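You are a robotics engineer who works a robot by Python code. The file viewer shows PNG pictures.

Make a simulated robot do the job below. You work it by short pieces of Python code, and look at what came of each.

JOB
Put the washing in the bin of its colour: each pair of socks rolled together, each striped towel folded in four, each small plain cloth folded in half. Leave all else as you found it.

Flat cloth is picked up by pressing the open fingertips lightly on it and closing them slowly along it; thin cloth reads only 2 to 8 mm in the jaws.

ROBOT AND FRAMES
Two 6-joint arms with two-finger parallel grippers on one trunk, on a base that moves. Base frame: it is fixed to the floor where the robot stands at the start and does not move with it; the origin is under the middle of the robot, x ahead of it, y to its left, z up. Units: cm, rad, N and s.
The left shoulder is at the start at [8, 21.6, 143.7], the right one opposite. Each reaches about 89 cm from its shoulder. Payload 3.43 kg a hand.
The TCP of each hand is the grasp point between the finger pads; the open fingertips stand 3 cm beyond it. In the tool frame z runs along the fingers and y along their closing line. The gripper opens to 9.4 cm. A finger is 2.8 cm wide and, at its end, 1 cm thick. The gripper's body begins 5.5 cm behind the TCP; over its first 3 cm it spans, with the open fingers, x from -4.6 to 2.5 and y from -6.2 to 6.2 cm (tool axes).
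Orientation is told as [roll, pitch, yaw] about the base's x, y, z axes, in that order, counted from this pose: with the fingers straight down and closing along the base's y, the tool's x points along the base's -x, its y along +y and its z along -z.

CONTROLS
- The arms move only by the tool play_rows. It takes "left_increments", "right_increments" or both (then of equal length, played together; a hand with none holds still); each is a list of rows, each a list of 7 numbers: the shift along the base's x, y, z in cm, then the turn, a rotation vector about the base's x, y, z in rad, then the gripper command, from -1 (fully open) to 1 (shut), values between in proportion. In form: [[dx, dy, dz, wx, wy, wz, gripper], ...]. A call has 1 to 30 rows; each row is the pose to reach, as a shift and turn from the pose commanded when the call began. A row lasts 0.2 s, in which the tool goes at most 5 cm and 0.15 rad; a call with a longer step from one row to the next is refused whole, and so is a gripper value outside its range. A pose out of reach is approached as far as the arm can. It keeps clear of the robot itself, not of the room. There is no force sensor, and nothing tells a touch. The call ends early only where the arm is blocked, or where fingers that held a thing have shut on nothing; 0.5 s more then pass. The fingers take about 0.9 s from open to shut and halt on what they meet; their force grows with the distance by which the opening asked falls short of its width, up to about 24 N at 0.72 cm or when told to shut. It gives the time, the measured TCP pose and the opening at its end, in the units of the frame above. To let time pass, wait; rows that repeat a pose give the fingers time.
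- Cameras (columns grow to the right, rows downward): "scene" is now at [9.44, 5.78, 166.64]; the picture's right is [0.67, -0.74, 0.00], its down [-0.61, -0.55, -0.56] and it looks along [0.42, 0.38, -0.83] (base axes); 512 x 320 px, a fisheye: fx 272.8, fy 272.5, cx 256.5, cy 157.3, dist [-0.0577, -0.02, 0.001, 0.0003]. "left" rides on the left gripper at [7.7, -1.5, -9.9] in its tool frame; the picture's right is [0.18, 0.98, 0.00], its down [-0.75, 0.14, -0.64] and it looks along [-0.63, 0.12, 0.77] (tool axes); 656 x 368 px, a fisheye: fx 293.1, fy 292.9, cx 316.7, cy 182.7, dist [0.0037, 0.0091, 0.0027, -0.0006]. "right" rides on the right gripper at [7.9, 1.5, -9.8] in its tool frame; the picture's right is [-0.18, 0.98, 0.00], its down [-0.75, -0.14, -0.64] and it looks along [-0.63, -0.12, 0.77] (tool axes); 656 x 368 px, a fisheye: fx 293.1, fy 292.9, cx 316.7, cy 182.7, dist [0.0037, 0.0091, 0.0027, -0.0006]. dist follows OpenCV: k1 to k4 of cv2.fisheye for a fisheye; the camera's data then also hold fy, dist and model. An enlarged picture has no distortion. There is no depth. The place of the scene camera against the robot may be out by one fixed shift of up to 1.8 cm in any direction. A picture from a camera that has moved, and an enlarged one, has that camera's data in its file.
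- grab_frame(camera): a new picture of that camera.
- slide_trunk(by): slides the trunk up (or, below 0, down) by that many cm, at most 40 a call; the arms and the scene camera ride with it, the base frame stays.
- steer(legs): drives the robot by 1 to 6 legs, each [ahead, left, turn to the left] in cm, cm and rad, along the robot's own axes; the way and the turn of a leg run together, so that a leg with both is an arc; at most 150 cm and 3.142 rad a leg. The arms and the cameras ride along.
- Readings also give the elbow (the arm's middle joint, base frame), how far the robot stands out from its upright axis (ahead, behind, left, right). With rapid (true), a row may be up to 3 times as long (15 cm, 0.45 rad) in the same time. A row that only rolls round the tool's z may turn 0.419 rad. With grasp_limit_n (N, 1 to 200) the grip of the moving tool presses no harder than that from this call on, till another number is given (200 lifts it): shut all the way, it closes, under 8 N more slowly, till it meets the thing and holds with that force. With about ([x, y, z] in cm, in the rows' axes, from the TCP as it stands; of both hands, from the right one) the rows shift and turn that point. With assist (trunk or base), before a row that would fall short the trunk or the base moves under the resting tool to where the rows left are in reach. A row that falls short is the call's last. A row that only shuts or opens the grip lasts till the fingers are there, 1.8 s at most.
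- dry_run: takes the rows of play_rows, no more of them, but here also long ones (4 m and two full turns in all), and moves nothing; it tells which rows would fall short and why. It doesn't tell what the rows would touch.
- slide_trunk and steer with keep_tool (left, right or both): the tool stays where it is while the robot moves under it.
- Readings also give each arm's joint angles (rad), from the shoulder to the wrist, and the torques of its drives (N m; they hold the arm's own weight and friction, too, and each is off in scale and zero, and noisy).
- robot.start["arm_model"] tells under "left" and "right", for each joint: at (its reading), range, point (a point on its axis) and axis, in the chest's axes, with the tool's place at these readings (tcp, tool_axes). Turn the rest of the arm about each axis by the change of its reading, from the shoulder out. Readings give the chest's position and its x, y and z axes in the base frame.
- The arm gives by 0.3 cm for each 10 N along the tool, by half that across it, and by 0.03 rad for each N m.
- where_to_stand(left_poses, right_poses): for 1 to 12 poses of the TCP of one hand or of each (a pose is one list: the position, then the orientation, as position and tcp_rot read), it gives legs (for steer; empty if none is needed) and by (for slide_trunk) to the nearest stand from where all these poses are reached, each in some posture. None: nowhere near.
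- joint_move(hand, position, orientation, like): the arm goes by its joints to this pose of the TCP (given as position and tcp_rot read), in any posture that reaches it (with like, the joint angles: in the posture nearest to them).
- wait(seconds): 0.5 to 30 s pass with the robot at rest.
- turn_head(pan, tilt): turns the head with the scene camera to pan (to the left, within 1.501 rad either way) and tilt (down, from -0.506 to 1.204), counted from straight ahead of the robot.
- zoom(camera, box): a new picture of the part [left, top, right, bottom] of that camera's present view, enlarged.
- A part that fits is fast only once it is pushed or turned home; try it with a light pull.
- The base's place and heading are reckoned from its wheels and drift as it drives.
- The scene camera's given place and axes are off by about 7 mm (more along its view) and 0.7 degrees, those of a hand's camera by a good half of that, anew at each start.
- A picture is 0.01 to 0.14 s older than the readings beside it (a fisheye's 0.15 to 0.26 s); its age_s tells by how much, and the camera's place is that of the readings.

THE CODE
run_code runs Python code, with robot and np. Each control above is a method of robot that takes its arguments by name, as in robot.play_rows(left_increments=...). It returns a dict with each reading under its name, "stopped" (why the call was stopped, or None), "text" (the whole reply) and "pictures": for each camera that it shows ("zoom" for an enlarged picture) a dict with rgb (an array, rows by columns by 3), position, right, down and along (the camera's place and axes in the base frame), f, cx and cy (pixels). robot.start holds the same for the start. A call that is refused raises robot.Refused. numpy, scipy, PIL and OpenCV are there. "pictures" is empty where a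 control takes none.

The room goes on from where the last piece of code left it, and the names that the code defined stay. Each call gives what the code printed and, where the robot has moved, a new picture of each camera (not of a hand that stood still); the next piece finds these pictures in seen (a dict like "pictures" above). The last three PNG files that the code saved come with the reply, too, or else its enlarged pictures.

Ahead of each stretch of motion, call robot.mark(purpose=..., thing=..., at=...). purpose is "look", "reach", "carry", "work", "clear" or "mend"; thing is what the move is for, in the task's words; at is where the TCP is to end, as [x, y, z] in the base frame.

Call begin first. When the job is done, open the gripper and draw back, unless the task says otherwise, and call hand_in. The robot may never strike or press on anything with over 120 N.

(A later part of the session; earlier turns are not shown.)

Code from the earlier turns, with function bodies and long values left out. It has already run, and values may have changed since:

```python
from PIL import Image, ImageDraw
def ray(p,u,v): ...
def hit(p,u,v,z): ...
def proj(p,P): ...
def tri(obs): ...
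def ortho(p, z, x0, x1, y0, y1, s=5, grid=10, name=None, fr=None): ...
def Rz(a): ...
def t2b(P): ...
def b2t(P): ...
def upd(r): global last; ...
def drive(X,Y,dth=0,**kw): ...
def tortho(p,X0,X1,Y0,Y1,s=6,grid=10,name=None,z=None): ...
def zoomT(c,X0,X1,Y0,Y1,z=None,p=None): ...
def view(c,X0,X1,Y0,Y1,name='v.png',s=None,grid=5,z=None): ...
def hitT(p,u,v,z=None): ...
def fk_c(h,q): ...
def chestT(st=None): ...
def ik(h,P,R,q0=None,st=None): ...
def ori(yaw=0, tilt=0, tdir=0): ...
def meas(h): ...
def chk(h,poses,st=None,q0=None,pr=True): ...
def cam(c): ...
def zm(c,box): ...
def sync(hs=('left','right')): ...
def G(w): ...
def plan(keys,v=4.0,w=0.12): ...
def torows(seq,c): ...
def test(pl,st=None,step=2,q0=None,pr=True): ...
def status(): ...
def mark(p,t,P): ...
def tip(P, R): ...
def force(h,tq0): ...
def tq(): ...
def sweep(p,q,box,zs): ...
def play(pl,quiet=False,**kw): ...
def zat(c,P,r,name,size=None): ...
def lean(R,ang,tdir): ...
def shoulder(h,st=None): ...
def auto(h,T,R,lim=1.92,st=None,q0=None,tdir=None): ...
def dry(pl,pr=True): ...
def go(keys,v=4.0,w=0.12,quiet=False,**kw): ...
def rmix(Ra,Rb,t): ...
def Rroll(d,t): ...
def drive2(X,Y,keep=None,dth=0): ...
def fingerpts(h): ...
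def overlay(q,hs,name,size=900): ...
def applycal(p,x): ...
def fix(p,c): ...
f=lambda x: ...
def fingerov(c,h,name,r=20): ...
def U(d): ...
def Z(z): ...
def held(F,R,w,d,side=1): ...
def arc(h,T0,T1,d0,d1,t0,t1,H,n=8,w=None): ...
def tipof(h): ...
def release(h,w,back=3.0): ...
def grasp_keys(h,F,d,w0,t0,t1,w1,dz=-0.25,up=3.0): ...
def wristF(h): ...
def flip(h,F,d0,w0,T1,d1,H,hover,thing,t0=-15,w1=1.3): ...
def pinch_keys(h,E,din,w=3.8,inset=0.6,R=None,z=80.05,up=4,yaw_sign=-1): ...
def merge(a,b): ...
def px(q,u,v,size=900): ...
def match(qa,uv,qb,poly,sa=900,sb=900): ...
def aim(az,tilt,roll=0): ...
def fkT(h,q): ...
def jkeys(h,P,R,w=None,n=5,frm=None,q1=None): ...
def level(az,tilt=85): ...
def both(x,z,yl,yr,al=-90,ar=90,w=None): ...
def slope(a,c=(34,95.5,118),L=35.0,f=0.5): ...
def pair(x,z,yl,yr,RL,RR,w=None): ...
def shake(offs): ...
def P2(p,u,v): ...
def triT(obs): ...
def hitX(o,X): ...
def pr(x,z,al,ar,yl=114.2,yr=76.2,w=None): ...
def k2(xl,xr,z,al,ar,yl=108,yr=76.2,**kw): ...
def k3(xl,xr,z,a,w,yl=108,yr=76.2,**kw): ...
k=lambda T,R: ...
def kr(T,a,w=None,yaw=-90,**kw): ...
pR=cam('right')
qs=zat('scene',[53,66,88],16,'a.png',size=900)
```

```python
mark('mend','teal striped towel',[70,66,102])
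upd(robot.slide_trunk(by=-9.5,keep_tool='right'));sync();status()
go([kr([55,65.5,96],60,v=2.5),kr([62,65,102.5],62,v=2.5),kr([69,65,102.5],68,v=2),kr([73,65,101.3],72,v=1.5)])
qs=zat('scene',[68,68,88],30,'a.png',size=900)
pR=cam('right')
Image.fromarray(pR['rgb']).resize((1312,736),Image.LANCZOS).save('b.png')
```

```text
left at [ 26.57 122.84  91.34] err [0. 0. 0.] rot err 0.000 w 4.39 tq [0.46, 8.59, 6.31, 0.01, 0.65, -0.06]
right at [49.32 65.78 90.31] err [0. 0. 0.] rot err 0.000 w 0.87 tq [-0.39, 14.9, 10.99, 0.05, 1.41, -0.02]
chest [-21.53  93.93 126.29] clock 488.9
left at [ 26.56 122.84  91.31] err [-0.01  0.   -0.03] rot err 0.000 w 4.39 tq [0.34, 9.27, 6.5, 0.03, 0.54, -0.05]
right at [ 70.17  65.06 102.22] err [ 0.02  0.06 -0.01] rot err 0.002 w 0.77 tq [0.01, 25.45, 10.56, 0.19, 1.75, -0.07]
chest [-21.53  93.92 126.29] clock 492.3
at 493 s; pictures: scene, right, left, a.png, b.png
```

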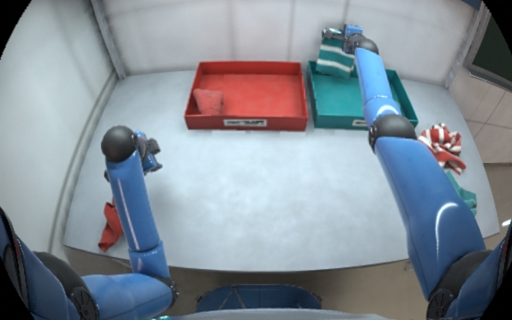

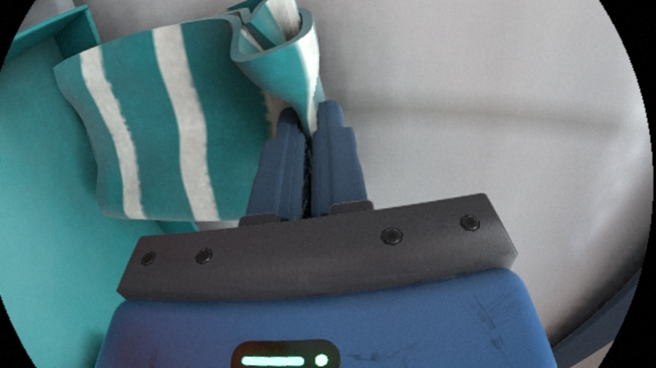

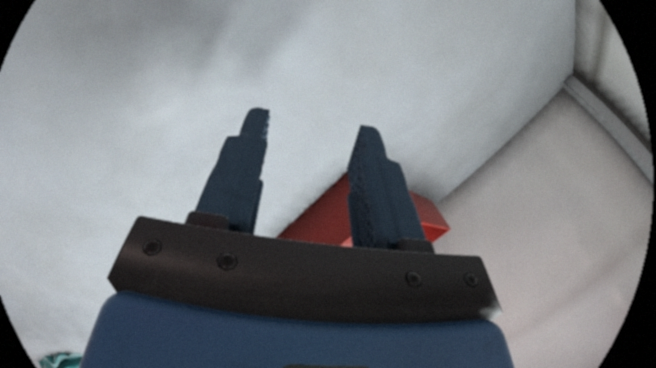

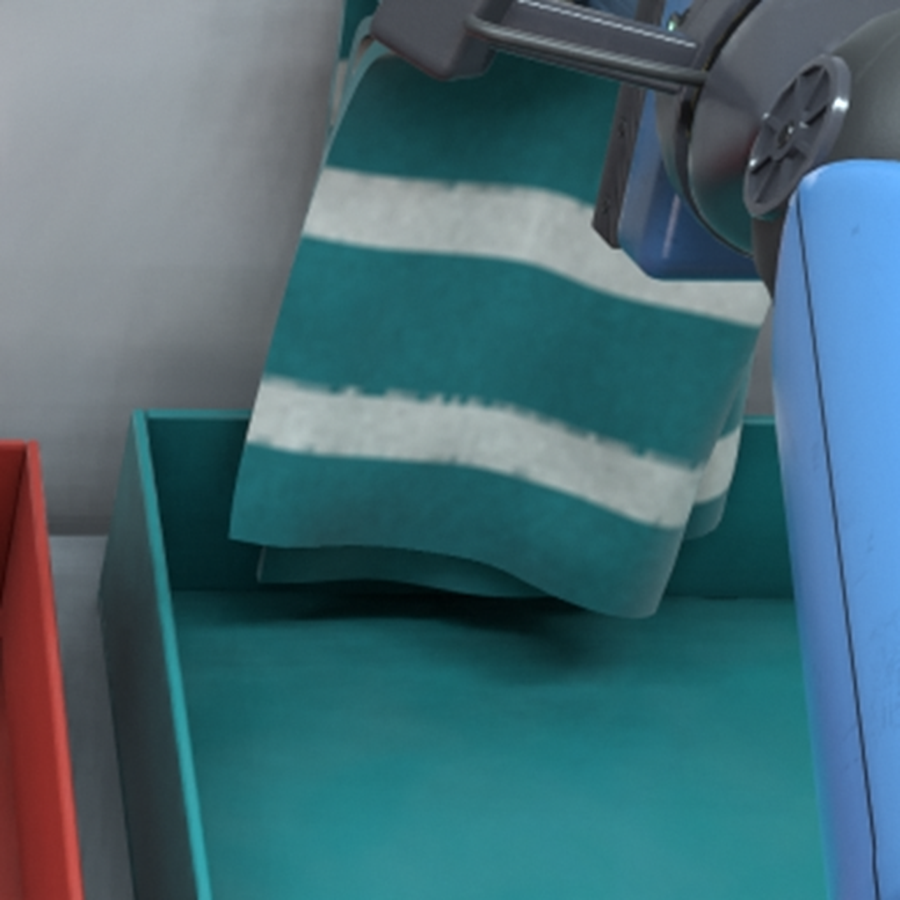

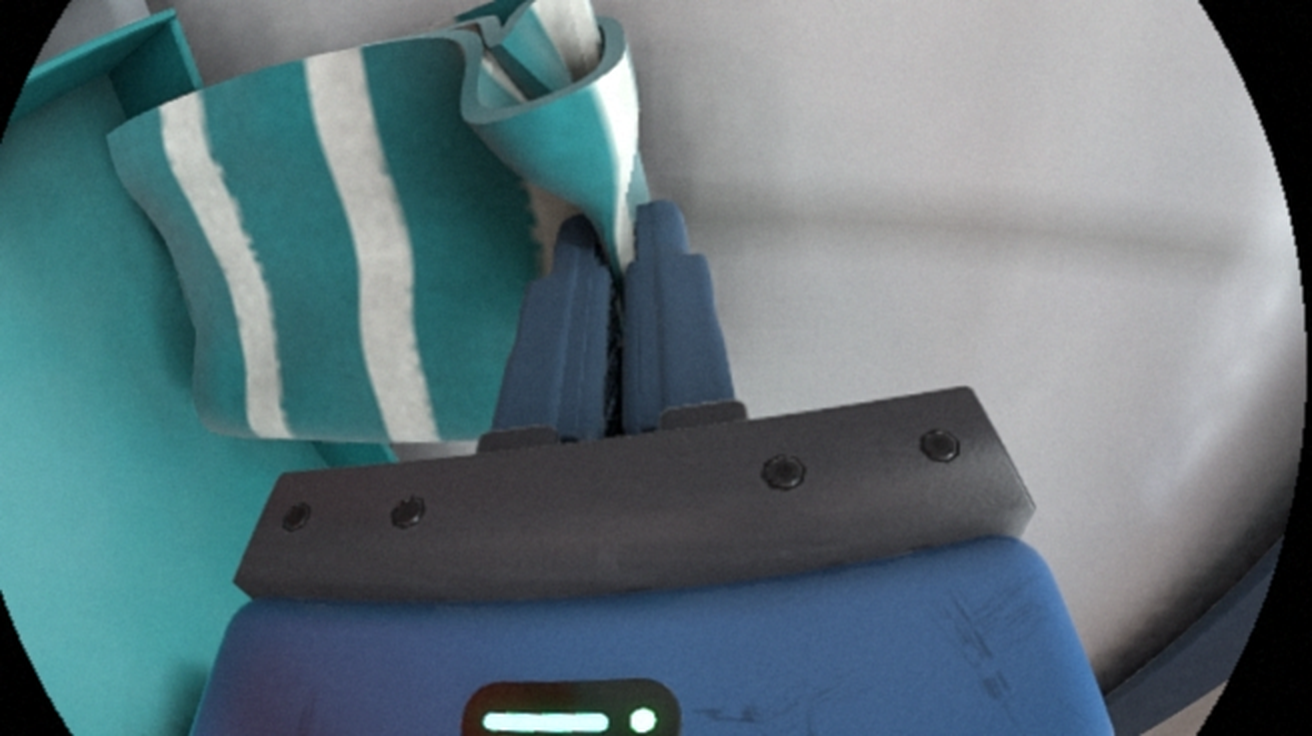

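```python
print('near left',triT([px(qs,232,538),P2(pR,108,136)]))
print('near right',triT([px(qs,650,615),P2(pR,205,425)]))
for X in (70,71,72): print('far left',hitX(px(qs,260,582),X),'far mid',hitX(px(qs,520,595),X),'far right?',hitX(px(qs,715,532),X))
print(np.round(hitT(*px(qs,172,590),z=80.3),1),np.round(hitT(*px(qs,133,411),z=87.1),1))
```

```text
near left (array([69.9, 72.9, 84.9]), array([0.11, 0.11]))
near right (array([67.6, 60.8, 83.7]), array([0.56, 0.56]))
far left [70.  71.6 83.1] far mid [70.  63.4 82.6] far right? [70.  58.2 85. ]
far left [71.  71.3 82.3] far mid [71.  63.  81.8] far right? [71.  57.7 84.2]
far left [72.  71.  81.5] far mid [72.  62.6 81. ] far right? [72.  57.2 83.4]
[73.1 73.4 80.3] [72.9 75.8 87.1]
at 493 s; pictures: none, as the robot has not moved
```

```python
mark('carry','teal striped towel',[51,65,89])
go([kr([72.3,65,98],72,v=1.5),kr([69,65,95.5],70,v=1.5),kr([63,65,92],64,v=2),kr([57,65,88],56,v=2),kr([54,65,86.3],50,v=1.5)])
qs=zat('scene',[62,68,84],26,'a.png',size=900)
```

```text
left at [ 26.55 122.84  91.31] err [-0.02  0.01 -0.03] rot err 0.000 w 4.39 tq [0.41, 9.0, 6.5, 0.03, 0.54, -0.05]
right at [51.64 65.04 88.24] err [-0.07  0.04  0.01] rot err 0.004 w 0.68 tq [0.15, 17.96, 9.94, 0.03, 1.08, -0.03]
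chest [-21.53  93.93 126.29] clock 495.9
at 496 s; pictures: scene, right, a.png
```

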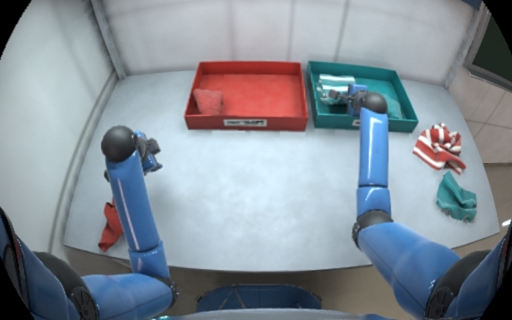

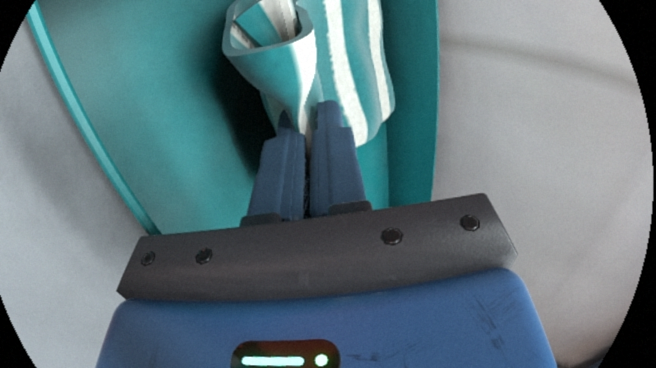

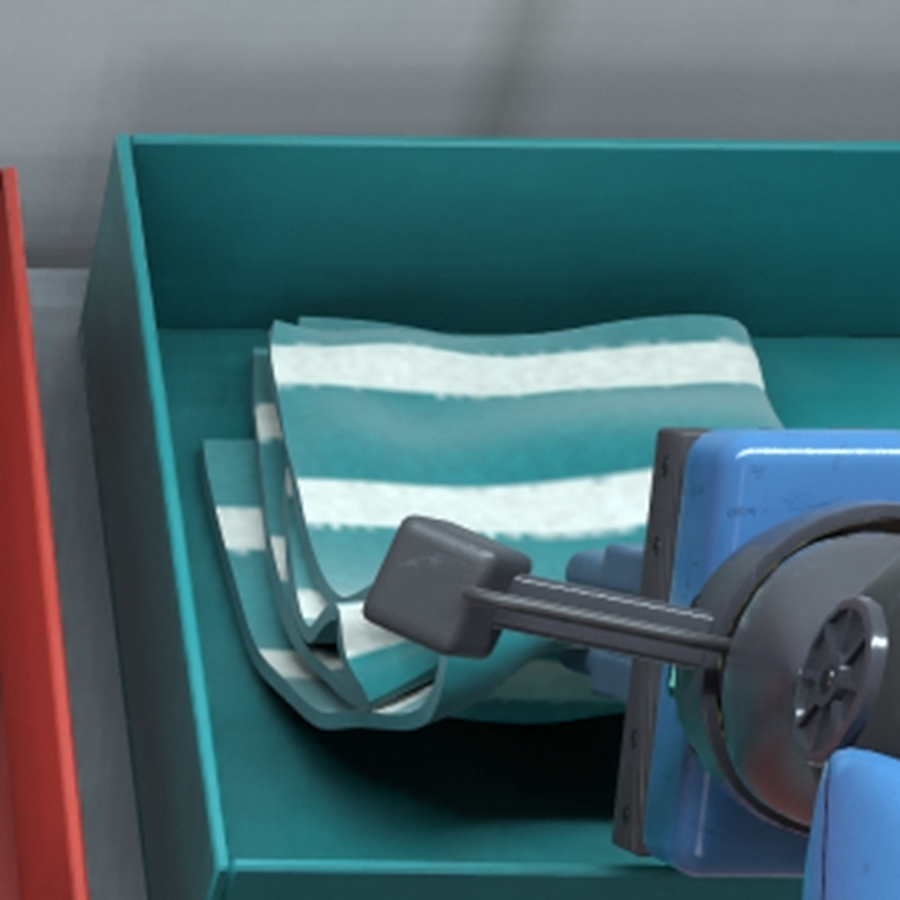

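```python
for n,uv,z in [('B',(203,440),80.65),('C',(254,348),81.0),('A',(272,321),81.7),('D',(300,317),81.4),('right top',(740,320),81.8)]:
    print(n,np.round(hitT(*px(qs,*uv),z=z),1))
```

```text
B [67.7 72.8 80.6]
C [71.3 70.9 81. ]
A [71.6 70.5 81.7]
D [72.2 69.5 81.4]
right top [71.5 56.7 81.8]
at 496 s; pictures: none, as the robot has not moved
```

```python
mark('clear','teal striped towel',[38,55,100])
go([kr([54,65,86.3],50,w=3.2,n=3),{'n':1},kr([49.5,65,91.5],50,w=3.2,v=2),kr([40,56,100],45,w=4.5,yaw=-60,v=3)])
qs=zat('scene',[62,64,84],34,'a.png',size=900)
```

```text
left at [ 26.57 122.87  91.29] err [-0.    0.03 -0.05] rot err 0.000 w 4.39 tq [0.28, 9.23, 6.49, 0.02, 0.55, -0.06]
right at [ 37.89  56.04 102.17] err [0.01 0.04 0.05] rot err 0.003 w 4.54 tq [-0.34, 14.39, 7.29, 0.06, 1.14, -0.01]
chest [-21.51  93.96 126.29] clock 499.6
at 500 s; pictures: scene, right, a.png
```

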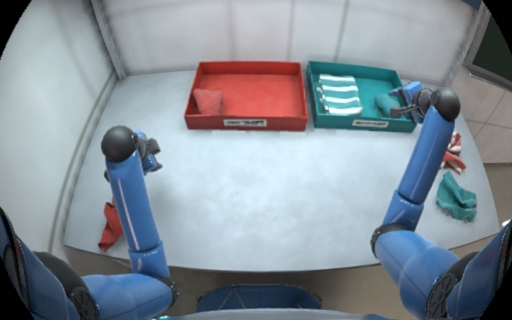

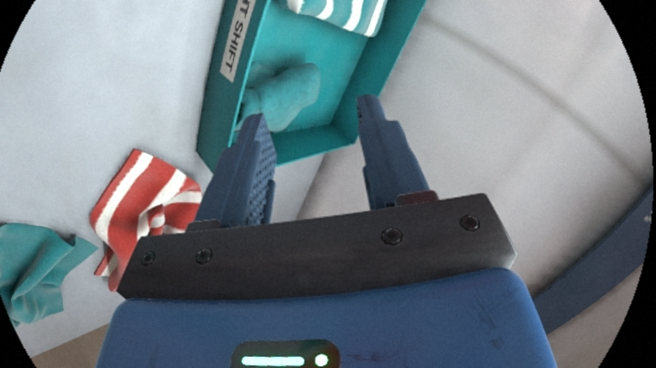

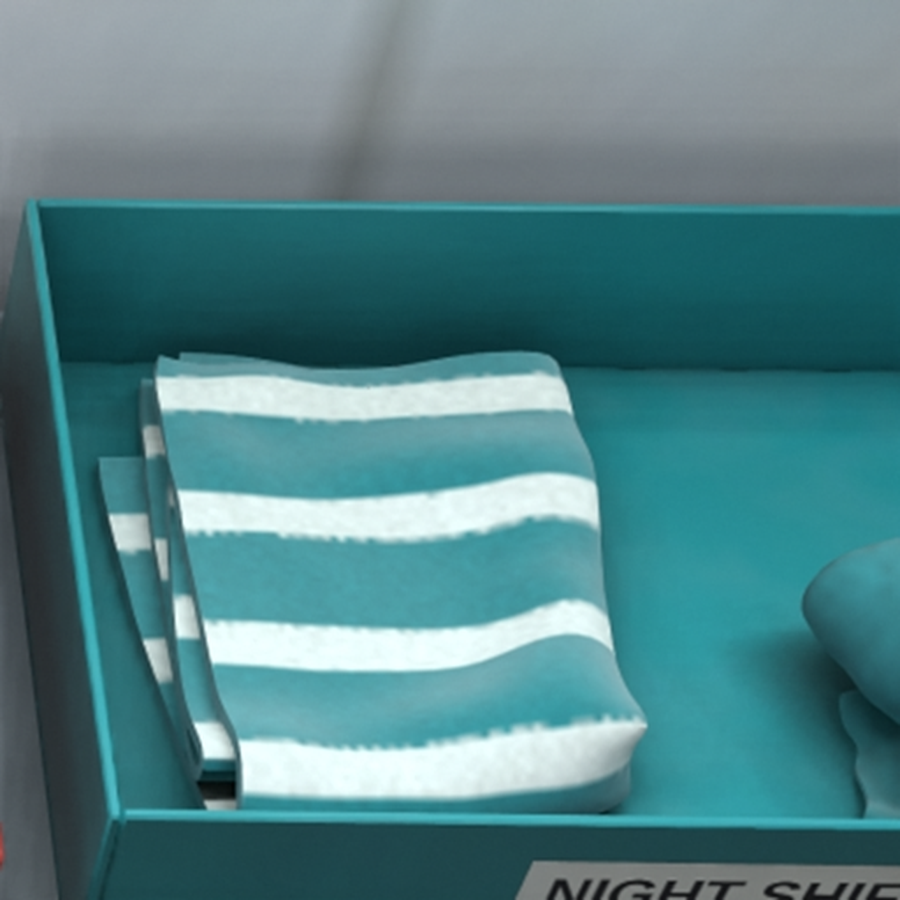

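```python
mark('reach','red striped towel',[36,32,118])
upd(robot.slide_trunk(by=17.4));sync()
drive2(-24,56)
upd(robot.turn_head(pan=-0.25,tilt=1.0))
q=view('scene',0,60,5,60,'a.png')
Image.fromarray(cam('right')['rgb']).resize((1312,736),Image.LANCZOS).save('b.png')
```

```text
left at [ 24.24  84.12 108.7 ] err [0. 0. 0.] rot err 0.000 w 4.39 tq [0.43, 9.07, 6.44, 0.08, 0.56, -0.08]
right at [ 34.98  17.22 119.53] err [0. 0. 0.] rot err 0.000 w 4.54 tq [0.01, 14.91, 7.64, 0.13, 1.02, -0.03]
chest [-24.06  55.6  143.61] clock 505.9
at 507 s; pictures: scene, right, left, a.png, b.png
```

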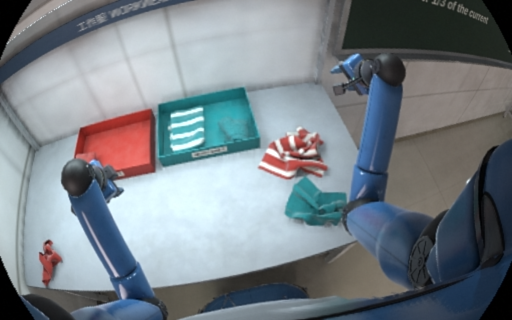

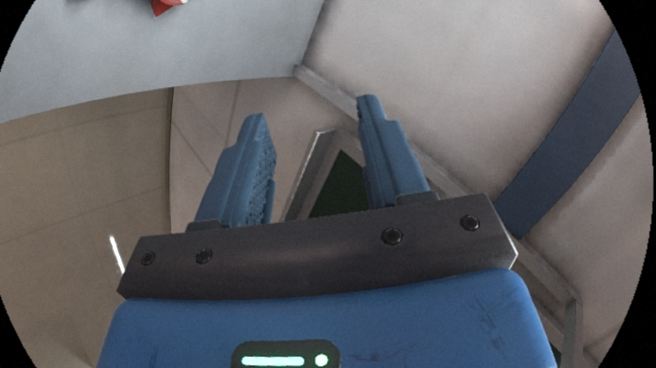

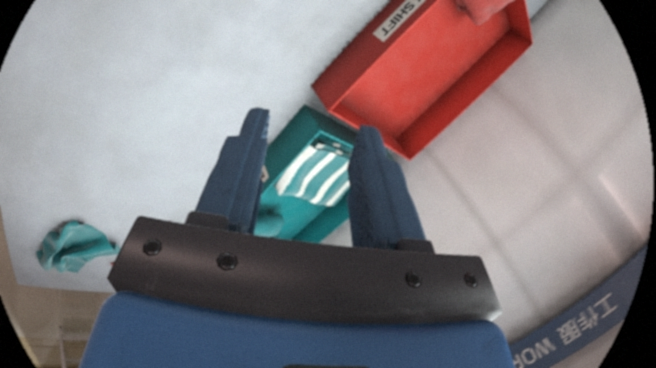

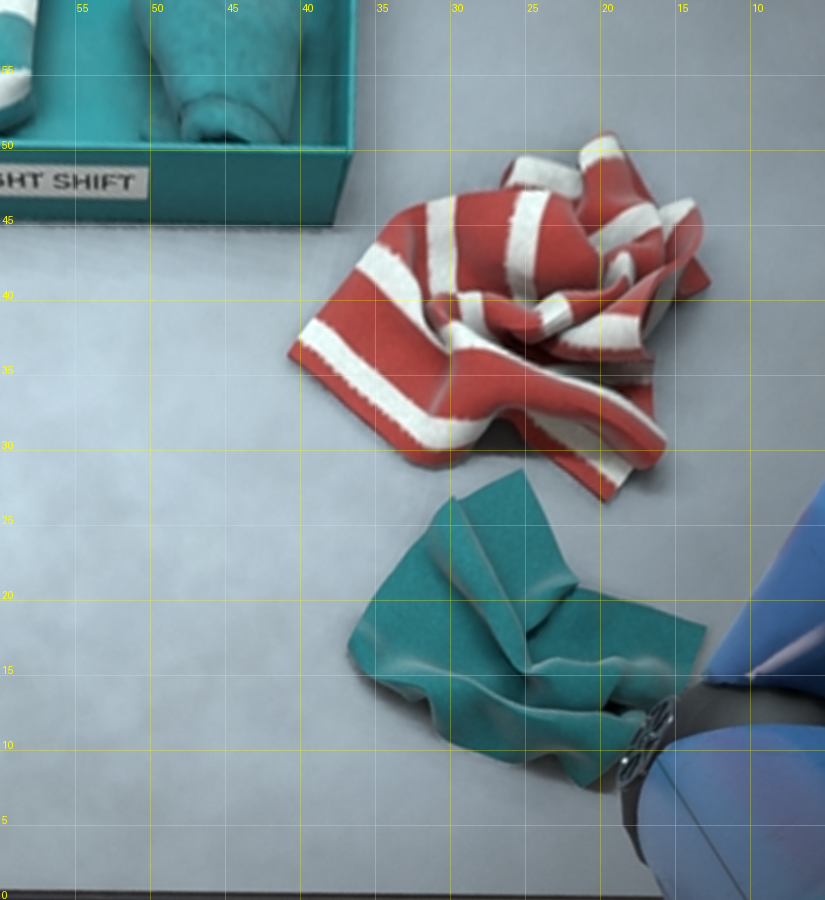

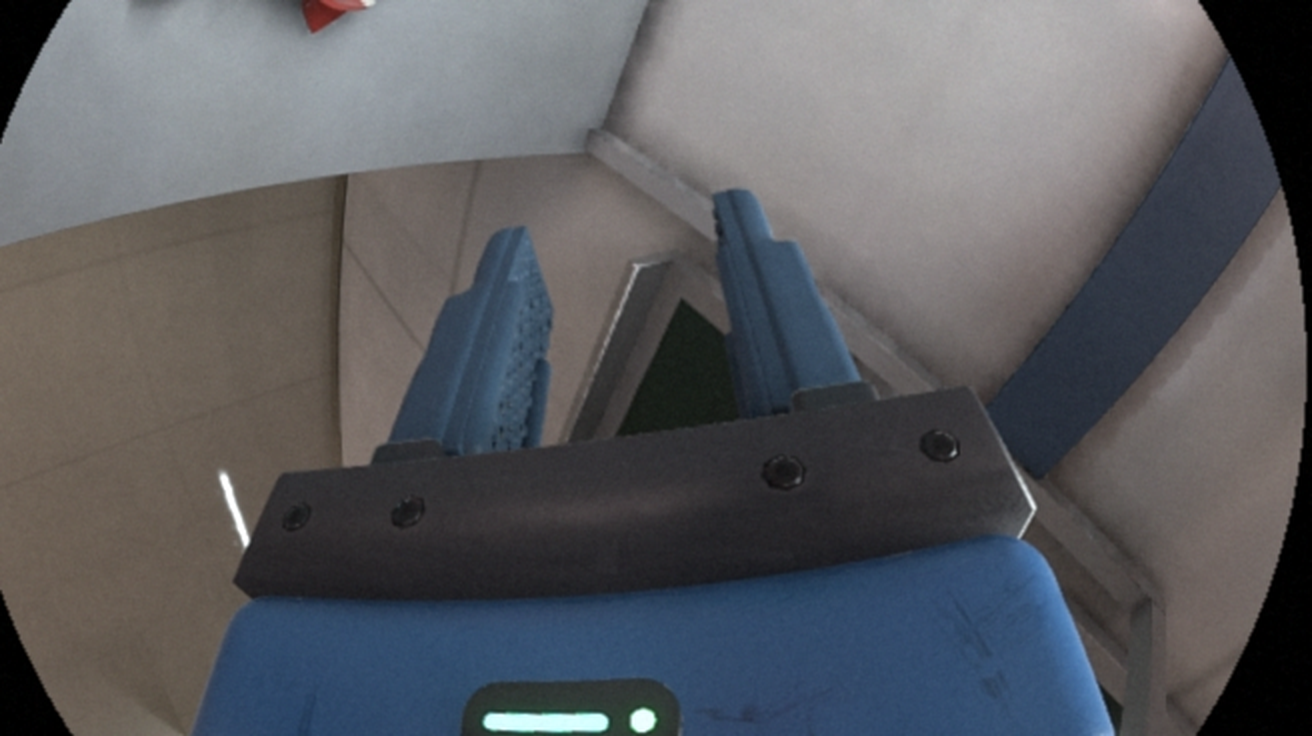

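```python
mark('reach','red striped towel',[36,38,90])
drive2(-22,47)
RL=lean(ori(6),12,186);RR=lean(ori(-70),10,180)
go([{'left':(tip([36.5,39,88],RL),RL,5.0),'right':(tip([27,15,99],RR),RR,5.0)}])
q=view('left',22,48,20,48,'a.png',grid=2)
q=view('scene',15,55,5,55,'b.png')
Image.fromarray(cam('right')['rgb']).resize((1312,736),Image.LANCZOS).save('c.png')
```

```text
left at [ 26.24  75.95 108.75] err [0. 0. 0.] rot err 0.000 w 4.39 tq [0.22, 9.19, 6.45, -0.11, 0.5, -0.02]
right at [ 37.58   9.12 119.4 ] err [0. 0. 0.] rot err 0.000 w 4.54 tq [0.15, 14.95, 7.33, 0.33, 1.1, -0.06]
chest [-21.78  46.91 143.61] clock 509.3
left at [35.79 39.11 90.93] err [-0.09  0.18 -0.  ] rot err 0.005 w 4.99 tq [1.0, 17.45, 7.54, -0.03, 0.19, -0.1]
right at [ 26.44  15.24 102.08] err [-0.04  0.24  0.13] rot err 0.007 w 4.84 tq [0.5, 11.79, 8.62, 0.03, 0.1, -0.09]
chest [-21.85  47.19 143.61] clock 512.1
at 512 s; pictures: scene, right, left, a.png, b.png, c.png
```

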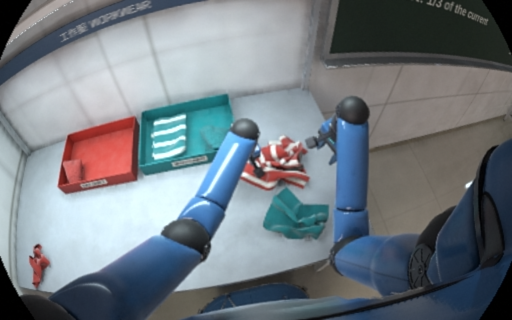

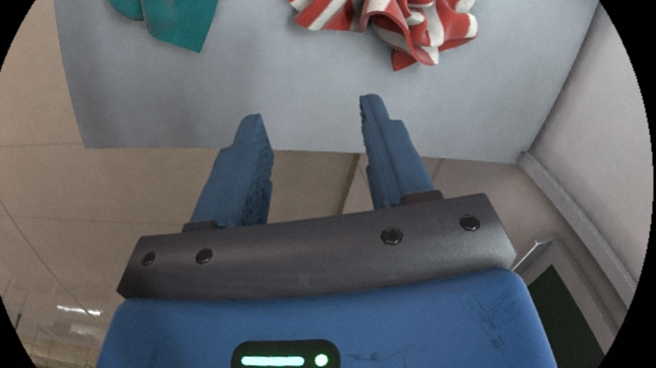

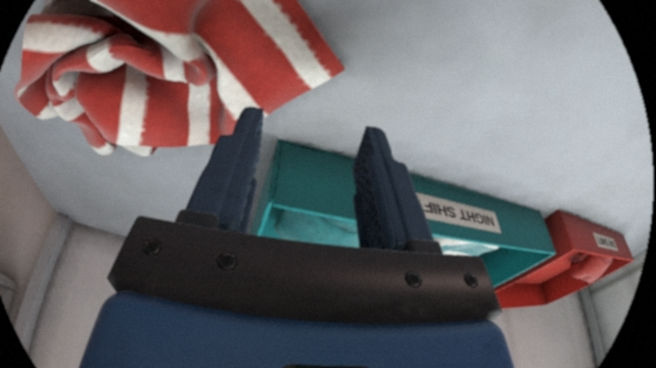

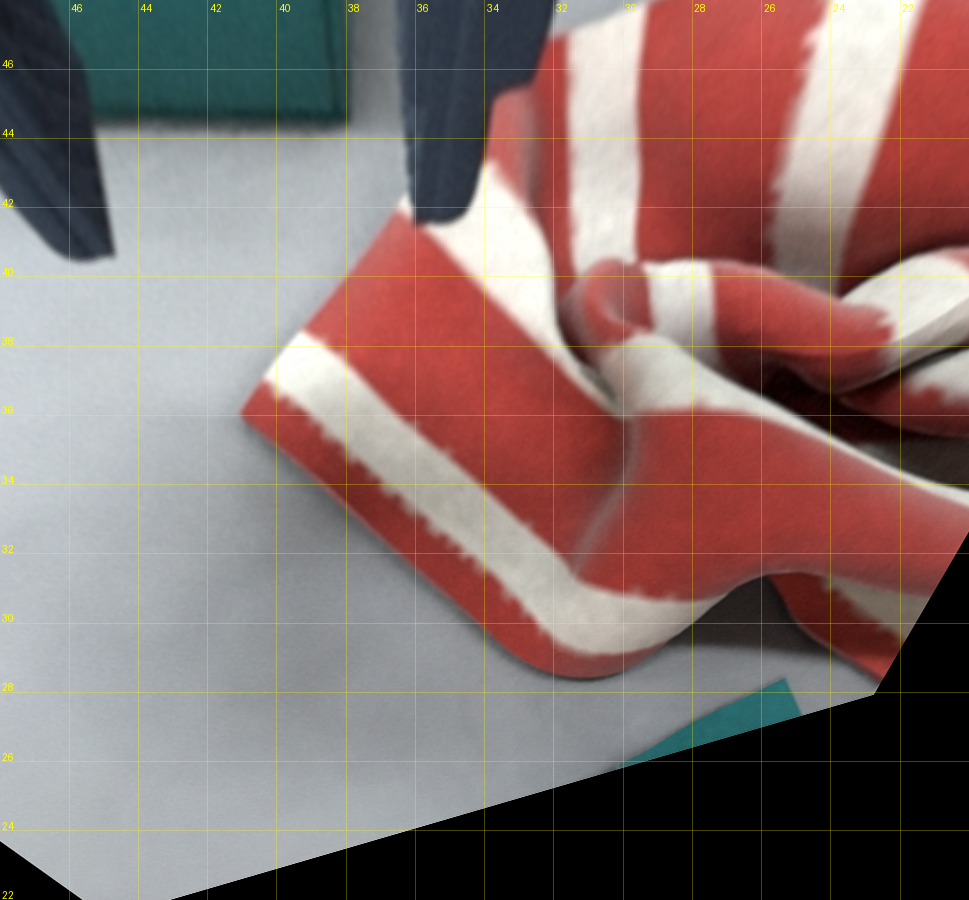

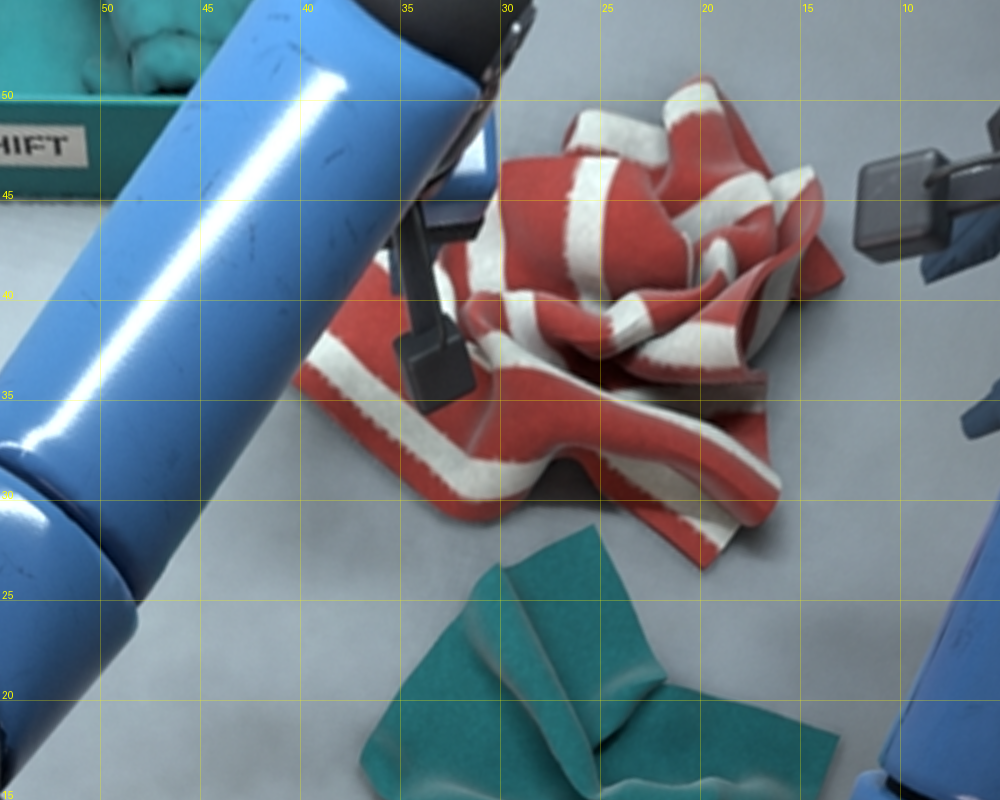

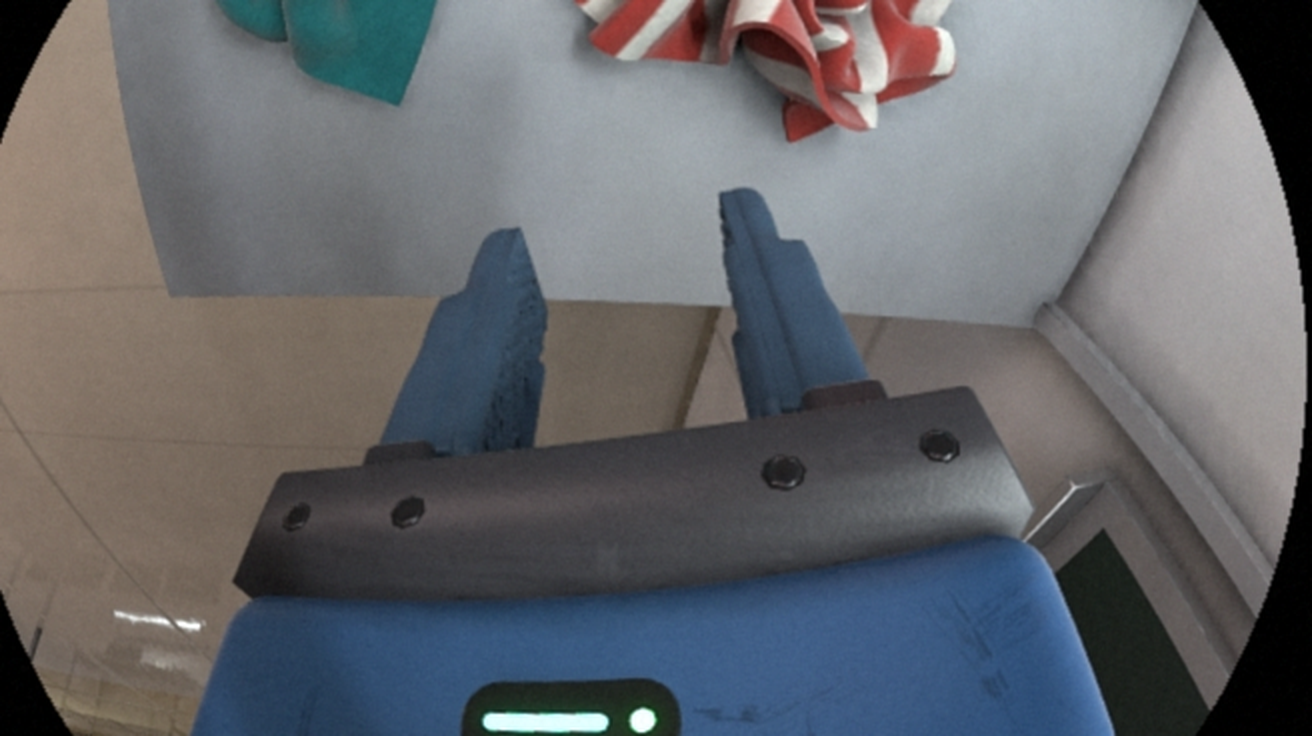

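```python
mark('reach','red striped towel',[36,36,83])
RL=lean(ori(6),12,186)
go(pinch_keys('left',(36.1,40.9),-84,w=4.6,inset=0.6,R=RL,z=80.05,up=3))
q1=zat('left',tipof('left'),90,'a.png',size=700)
```

```text
left hand would fall short: row 9, 10, 11, 12, 13, 14 (row 9: the arm is stretched; short by 0.5 cm and 0.0 rad; the last pose is in reach with the trunk moved by -15.0 cm; with assist the robot looks for a place from which the rows are in reach)
left 14 rows; short: [(6, 0.1), (8, 0.5), (10, 0.8), (12, 0.9), (13, 0.9)] 
   min [-0.63  0.65  0.22 -0.18 -1.21  0.75] max [-0.6   0.85  0.72 -0.14 -0.9   0.83]
Traceback (most recent call last):
  File "code142", line 3, in <module>
    go(pinch_keys('left',(36.1,40.9),-84,w=4.6,inset=0.6,R=RL,z=80.05,up=3))
    ~~^^^^^^^^^^^^^^^^^^^^^^^^^^^^^^^^^^^^^^^^^^^^^^^^^^^^^^^^^^^^^^^^^^^^^^
  File "code35", line 6, in go
    print(r['text']);test(pl);raise Exception('not played')
                              ^^^^^^^^^^^^^^^^^^^^^^^^^^^^^
Exception: not played
at 512 s; pictures: scene
```

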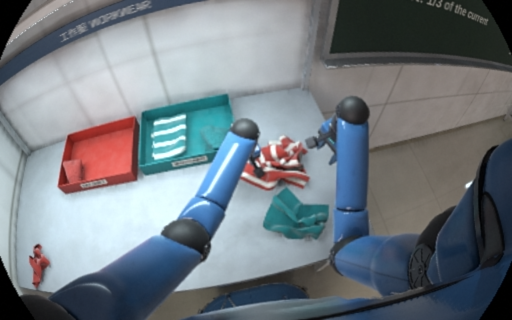

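```python
upd(robot.slide_trunk(by=-4));sync()
RL=lean(ori(6),10,186)
go(pinch_keys('left',(36.1,40.9),-84,w=4.6,inset=0.6,R=RL,z=80.05,up=2.5))
q1=zat('left',tipof('left'),90,'a.png',size=700)
```

```text
left at [36.22 35.93 83.54] err [ 0.13 -0.14  0.34] rot err 0.005 w 0.62 tq [1.27, 15.18, 4.58, -0.13, -0.23, -0.09]
right at [26.39 15.23 98.09] err [ 0.   -0.03  0.  ] rot err 0.000 w 4.84 tq [0.07, 11.58, 8.55, -0.04, 0.21, -0.06]
chest [-21.95  47.19 139.6 ] clock 516.0
at 516 s; pictures: scene, right, left, a.png
```

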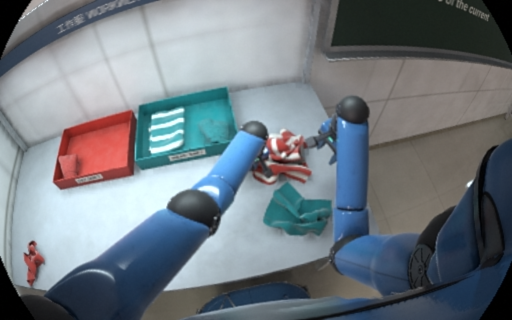

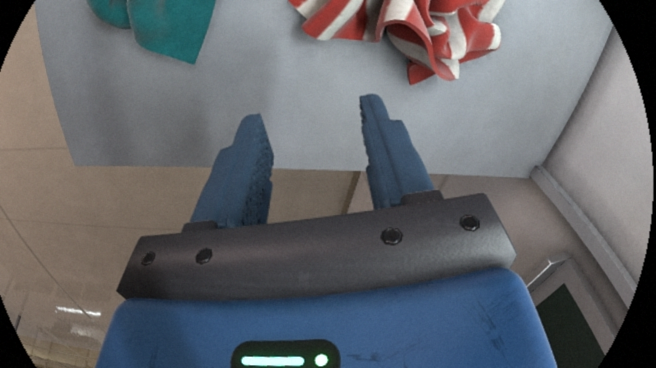

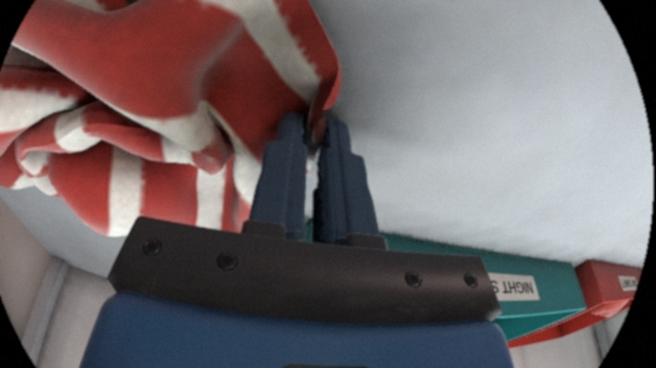

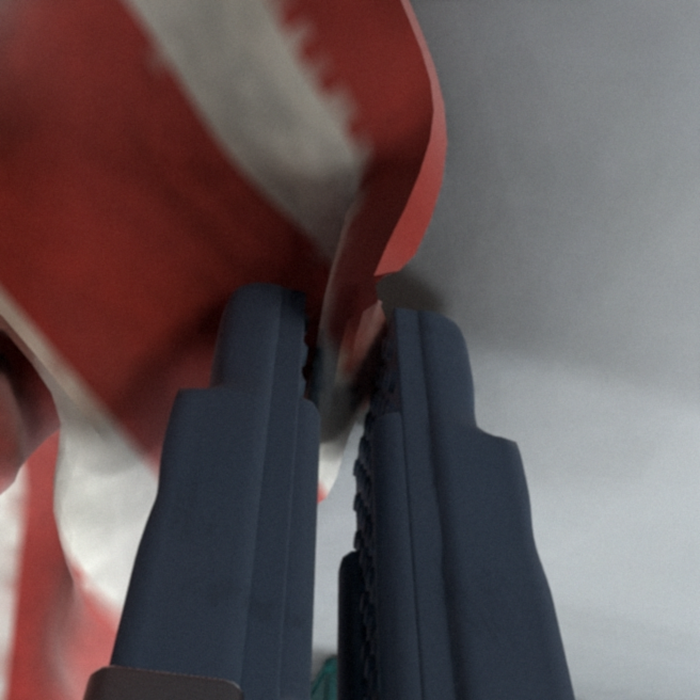

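```python
mark('work','red striped towel',[38.5,41.5,88])
RL=lean(ori(6),12,186);RR=ori(-85)
go([{'left':(tip([36.8,37.5,83],RL),RL,None),'right':(tip([27,17,93],RR),RR,4.6),'v':2},{'left':(tip([39,41.5,85],RL),RL,None),'right':(tip([27.5,19,89],RR),RR,4.6),'v':2}])
q=view('right',18,40,10,34,'a.png',grid=2)
q=view('scene',15,55,5,55,'b.png')
q2=zat('right',[28,20,81],100,'c.png',size=800)
```

```text
right hand would fall short: row 3 (row 3: joint 5 at its end (1 is at the shoulder); short by 0.9 cm and 0.105 rad; another posture of the arm reaches the last pose; with assist the robot looks for a place from which the rows are in reach)
left 6 rows; short: [] 
   min [-0.62  0.61  0.64 -0.14 -1.39  0.64] max [-0.53  0.72  0.94 -0.12 -1.22  0.76]
right 6 rows; short: [(2, 1.0)] 
   min [ 0.16  0.18  1.73 -0.   -2.01  1.07] max [ 0.25  0.22  1.93  0.03 -1.93  1.32]
Traceback (most recent call last):
  File "code144", line 3, in <module>
    go([{'left':(tip([36.8,37.5,83],RL),RL,None),'right':(tip([27,17,93],RR),RR,4.6),'v':2},{'left':(tip([39,41.5,85],RL),RL,None),'right':(tip([27.5,19,89],RR),RR,4.6),'v':2}])
    ~~^^^^^^^^^^^^^^^^^^^^^^^^^^^^^^^^^^^^^^^^^^^^^^^^^^^^^^^^^^^^^^^^^^^^^^^^^^^^^^^^^^^^^^^^^^^^^^^^^^^^^^^^^^^^^^^^^^^^^^^^^^^^^^^^^^^^^^^^^^^^^^^^^^^^^^^^^^^^^^^^^^^^^^^^^^^
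  File "code35", line 6, in go
    print(r['text']);test(pl);raise Exception('not played')
                              ^^^^^^^^^^^^^^^^^^^^^^^^^^^^^
Exception: not played
at 516 s; pictures: scene
```

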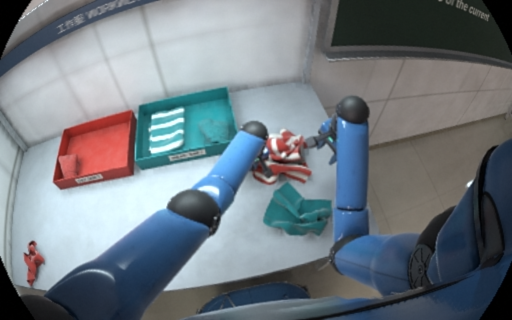

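```python
R1=lean(ori(-78),8,180)
go([{'left':(tip([36.8,37.5,83],RL),RL,None),'right':(tip([27,17,92],R1),R1,4.6),'v':2},{'left':(tip([39,41.5,85],RL),RL,None),'right':(tip([27.5,19,88],RR),RR,4.6),'v':2}])
q=view('right',18,40,10,34,'a.png',grid=2)
q=view('scene',15,55,5,55,'b.png')
q2=zat('right',[28,20,81],100,'c.png',size=800)
```

```text
left at [38.39 41.46 87.95] err [0.01 0.02 0.02] rot err 0.006 w 0.49 tq [0.13, 18.45, 7.08, -0.21, 0.22, 0.01]
right at [27.51 18.92 90.94] err [ 0.01 -0.08 -0.06] rot err 0.003 w 4.54 tq [0.47, 11.96, 9.32, 0.0, -0.06, -0.11]
chest [-21.88  47.16 139.6 ] clock 517.6
at 518 s; pictures: scene, right, left, a.png, b.png, c.png
```

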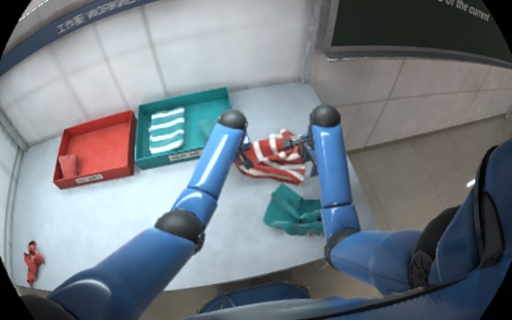

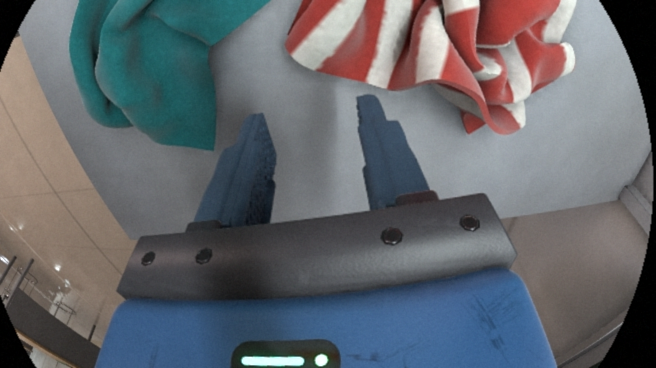

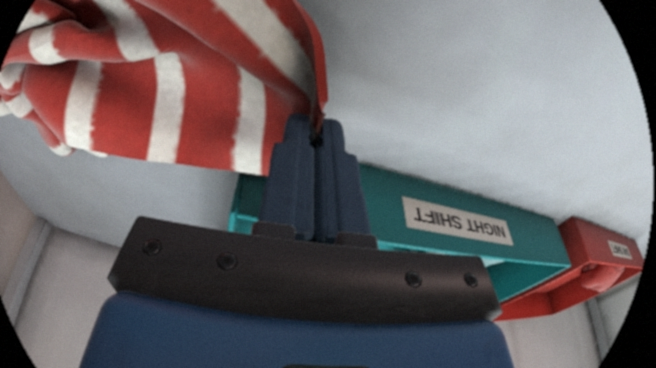

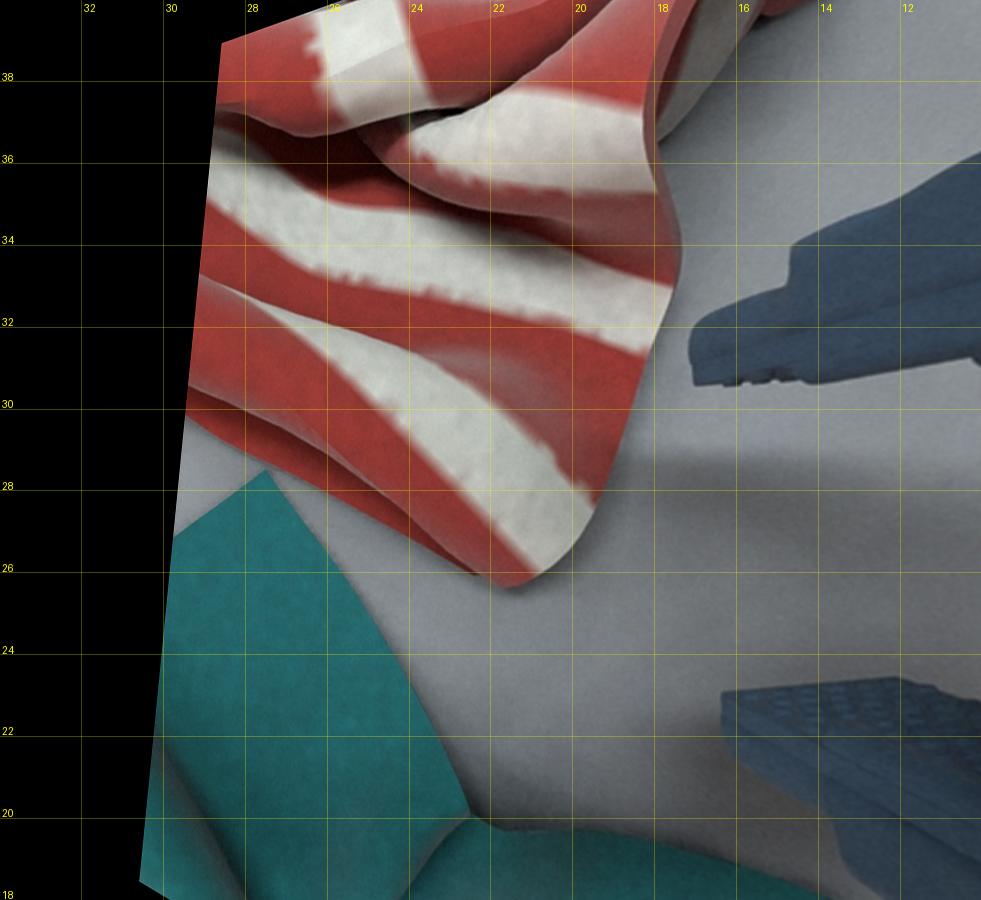

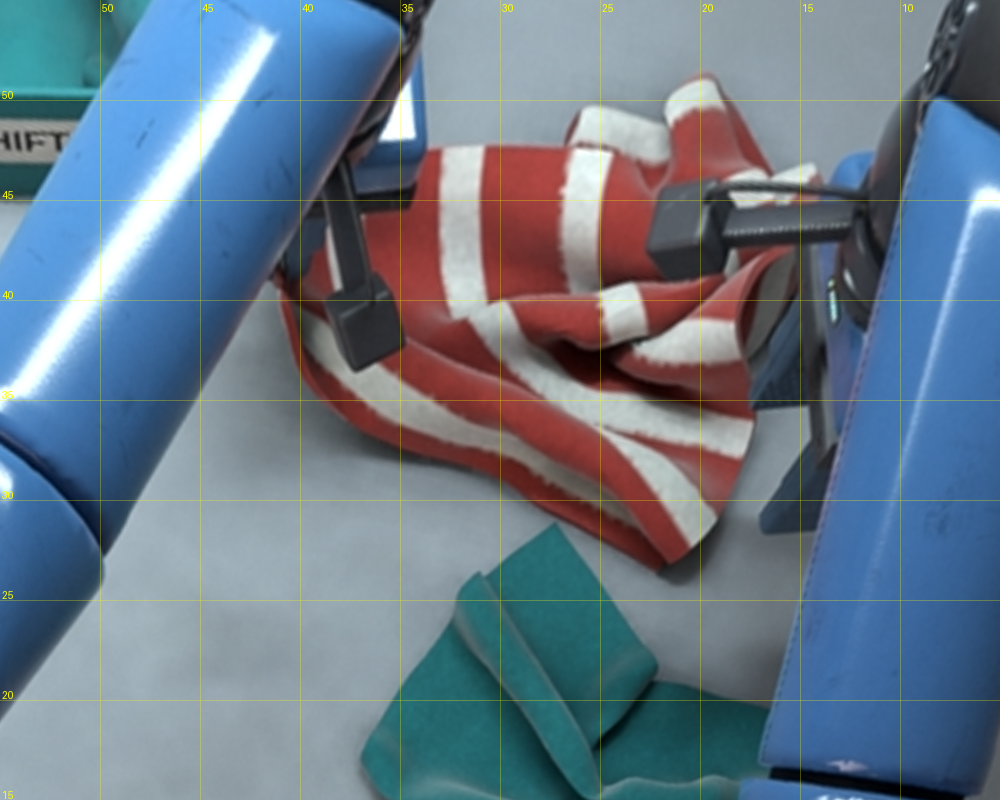

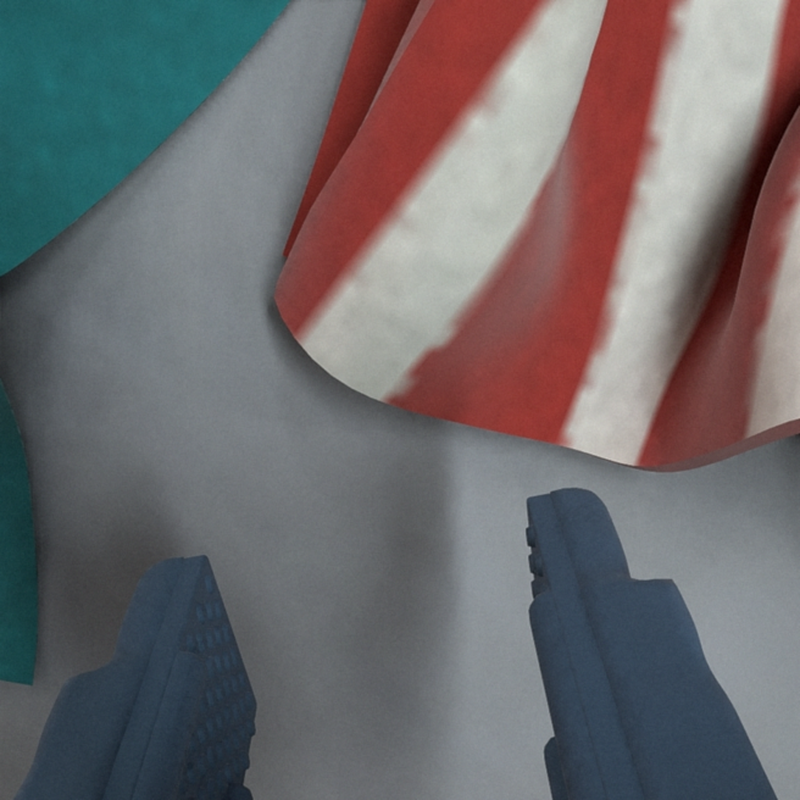

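```python
mark('reach','red striped towel',[28.5,22.2,84])
RR=ori(-72);D0=np.array([25.7,21.2,0.]);u=U(18)
def kk(s,z,w,**kw): return dict({'right':(held(D0+s*u+Z(z),RR,w,18),RR,w)},**kw)
go([kk(-2.0,84.5,1.5,v=2.5),kk(-1.7,81.25,1.5,n=2),kk(4.8,81.2,1.8,v=1.5),kk(4.8,81.1,4.6,n=3)])
q2=zat('right',[28,21.5,80.5],100,'c.png',size=900)
q=view('right',20,36,14,30,'a.png',grid=2,z=80.3)
```

```text
left at [38.37 41.46 87.94] err [-0.01  0.03  0.01] rot err 0.006 w 0.49 tq [0.52, 18.33, 7.49, -0.15, 0.19, -0.05]
right at [28.06 21.98 84.12] err [-0.02  0.01  0.02] rot err 0.003 w 4.64 tq [0.29, 12.73, 8.72, -0.11, 0.07, -0.09]
chest [-21.88  47.19 139.6 ] clock 521.1
at 521 s; pictures: scene, right, c.png, a.png
```

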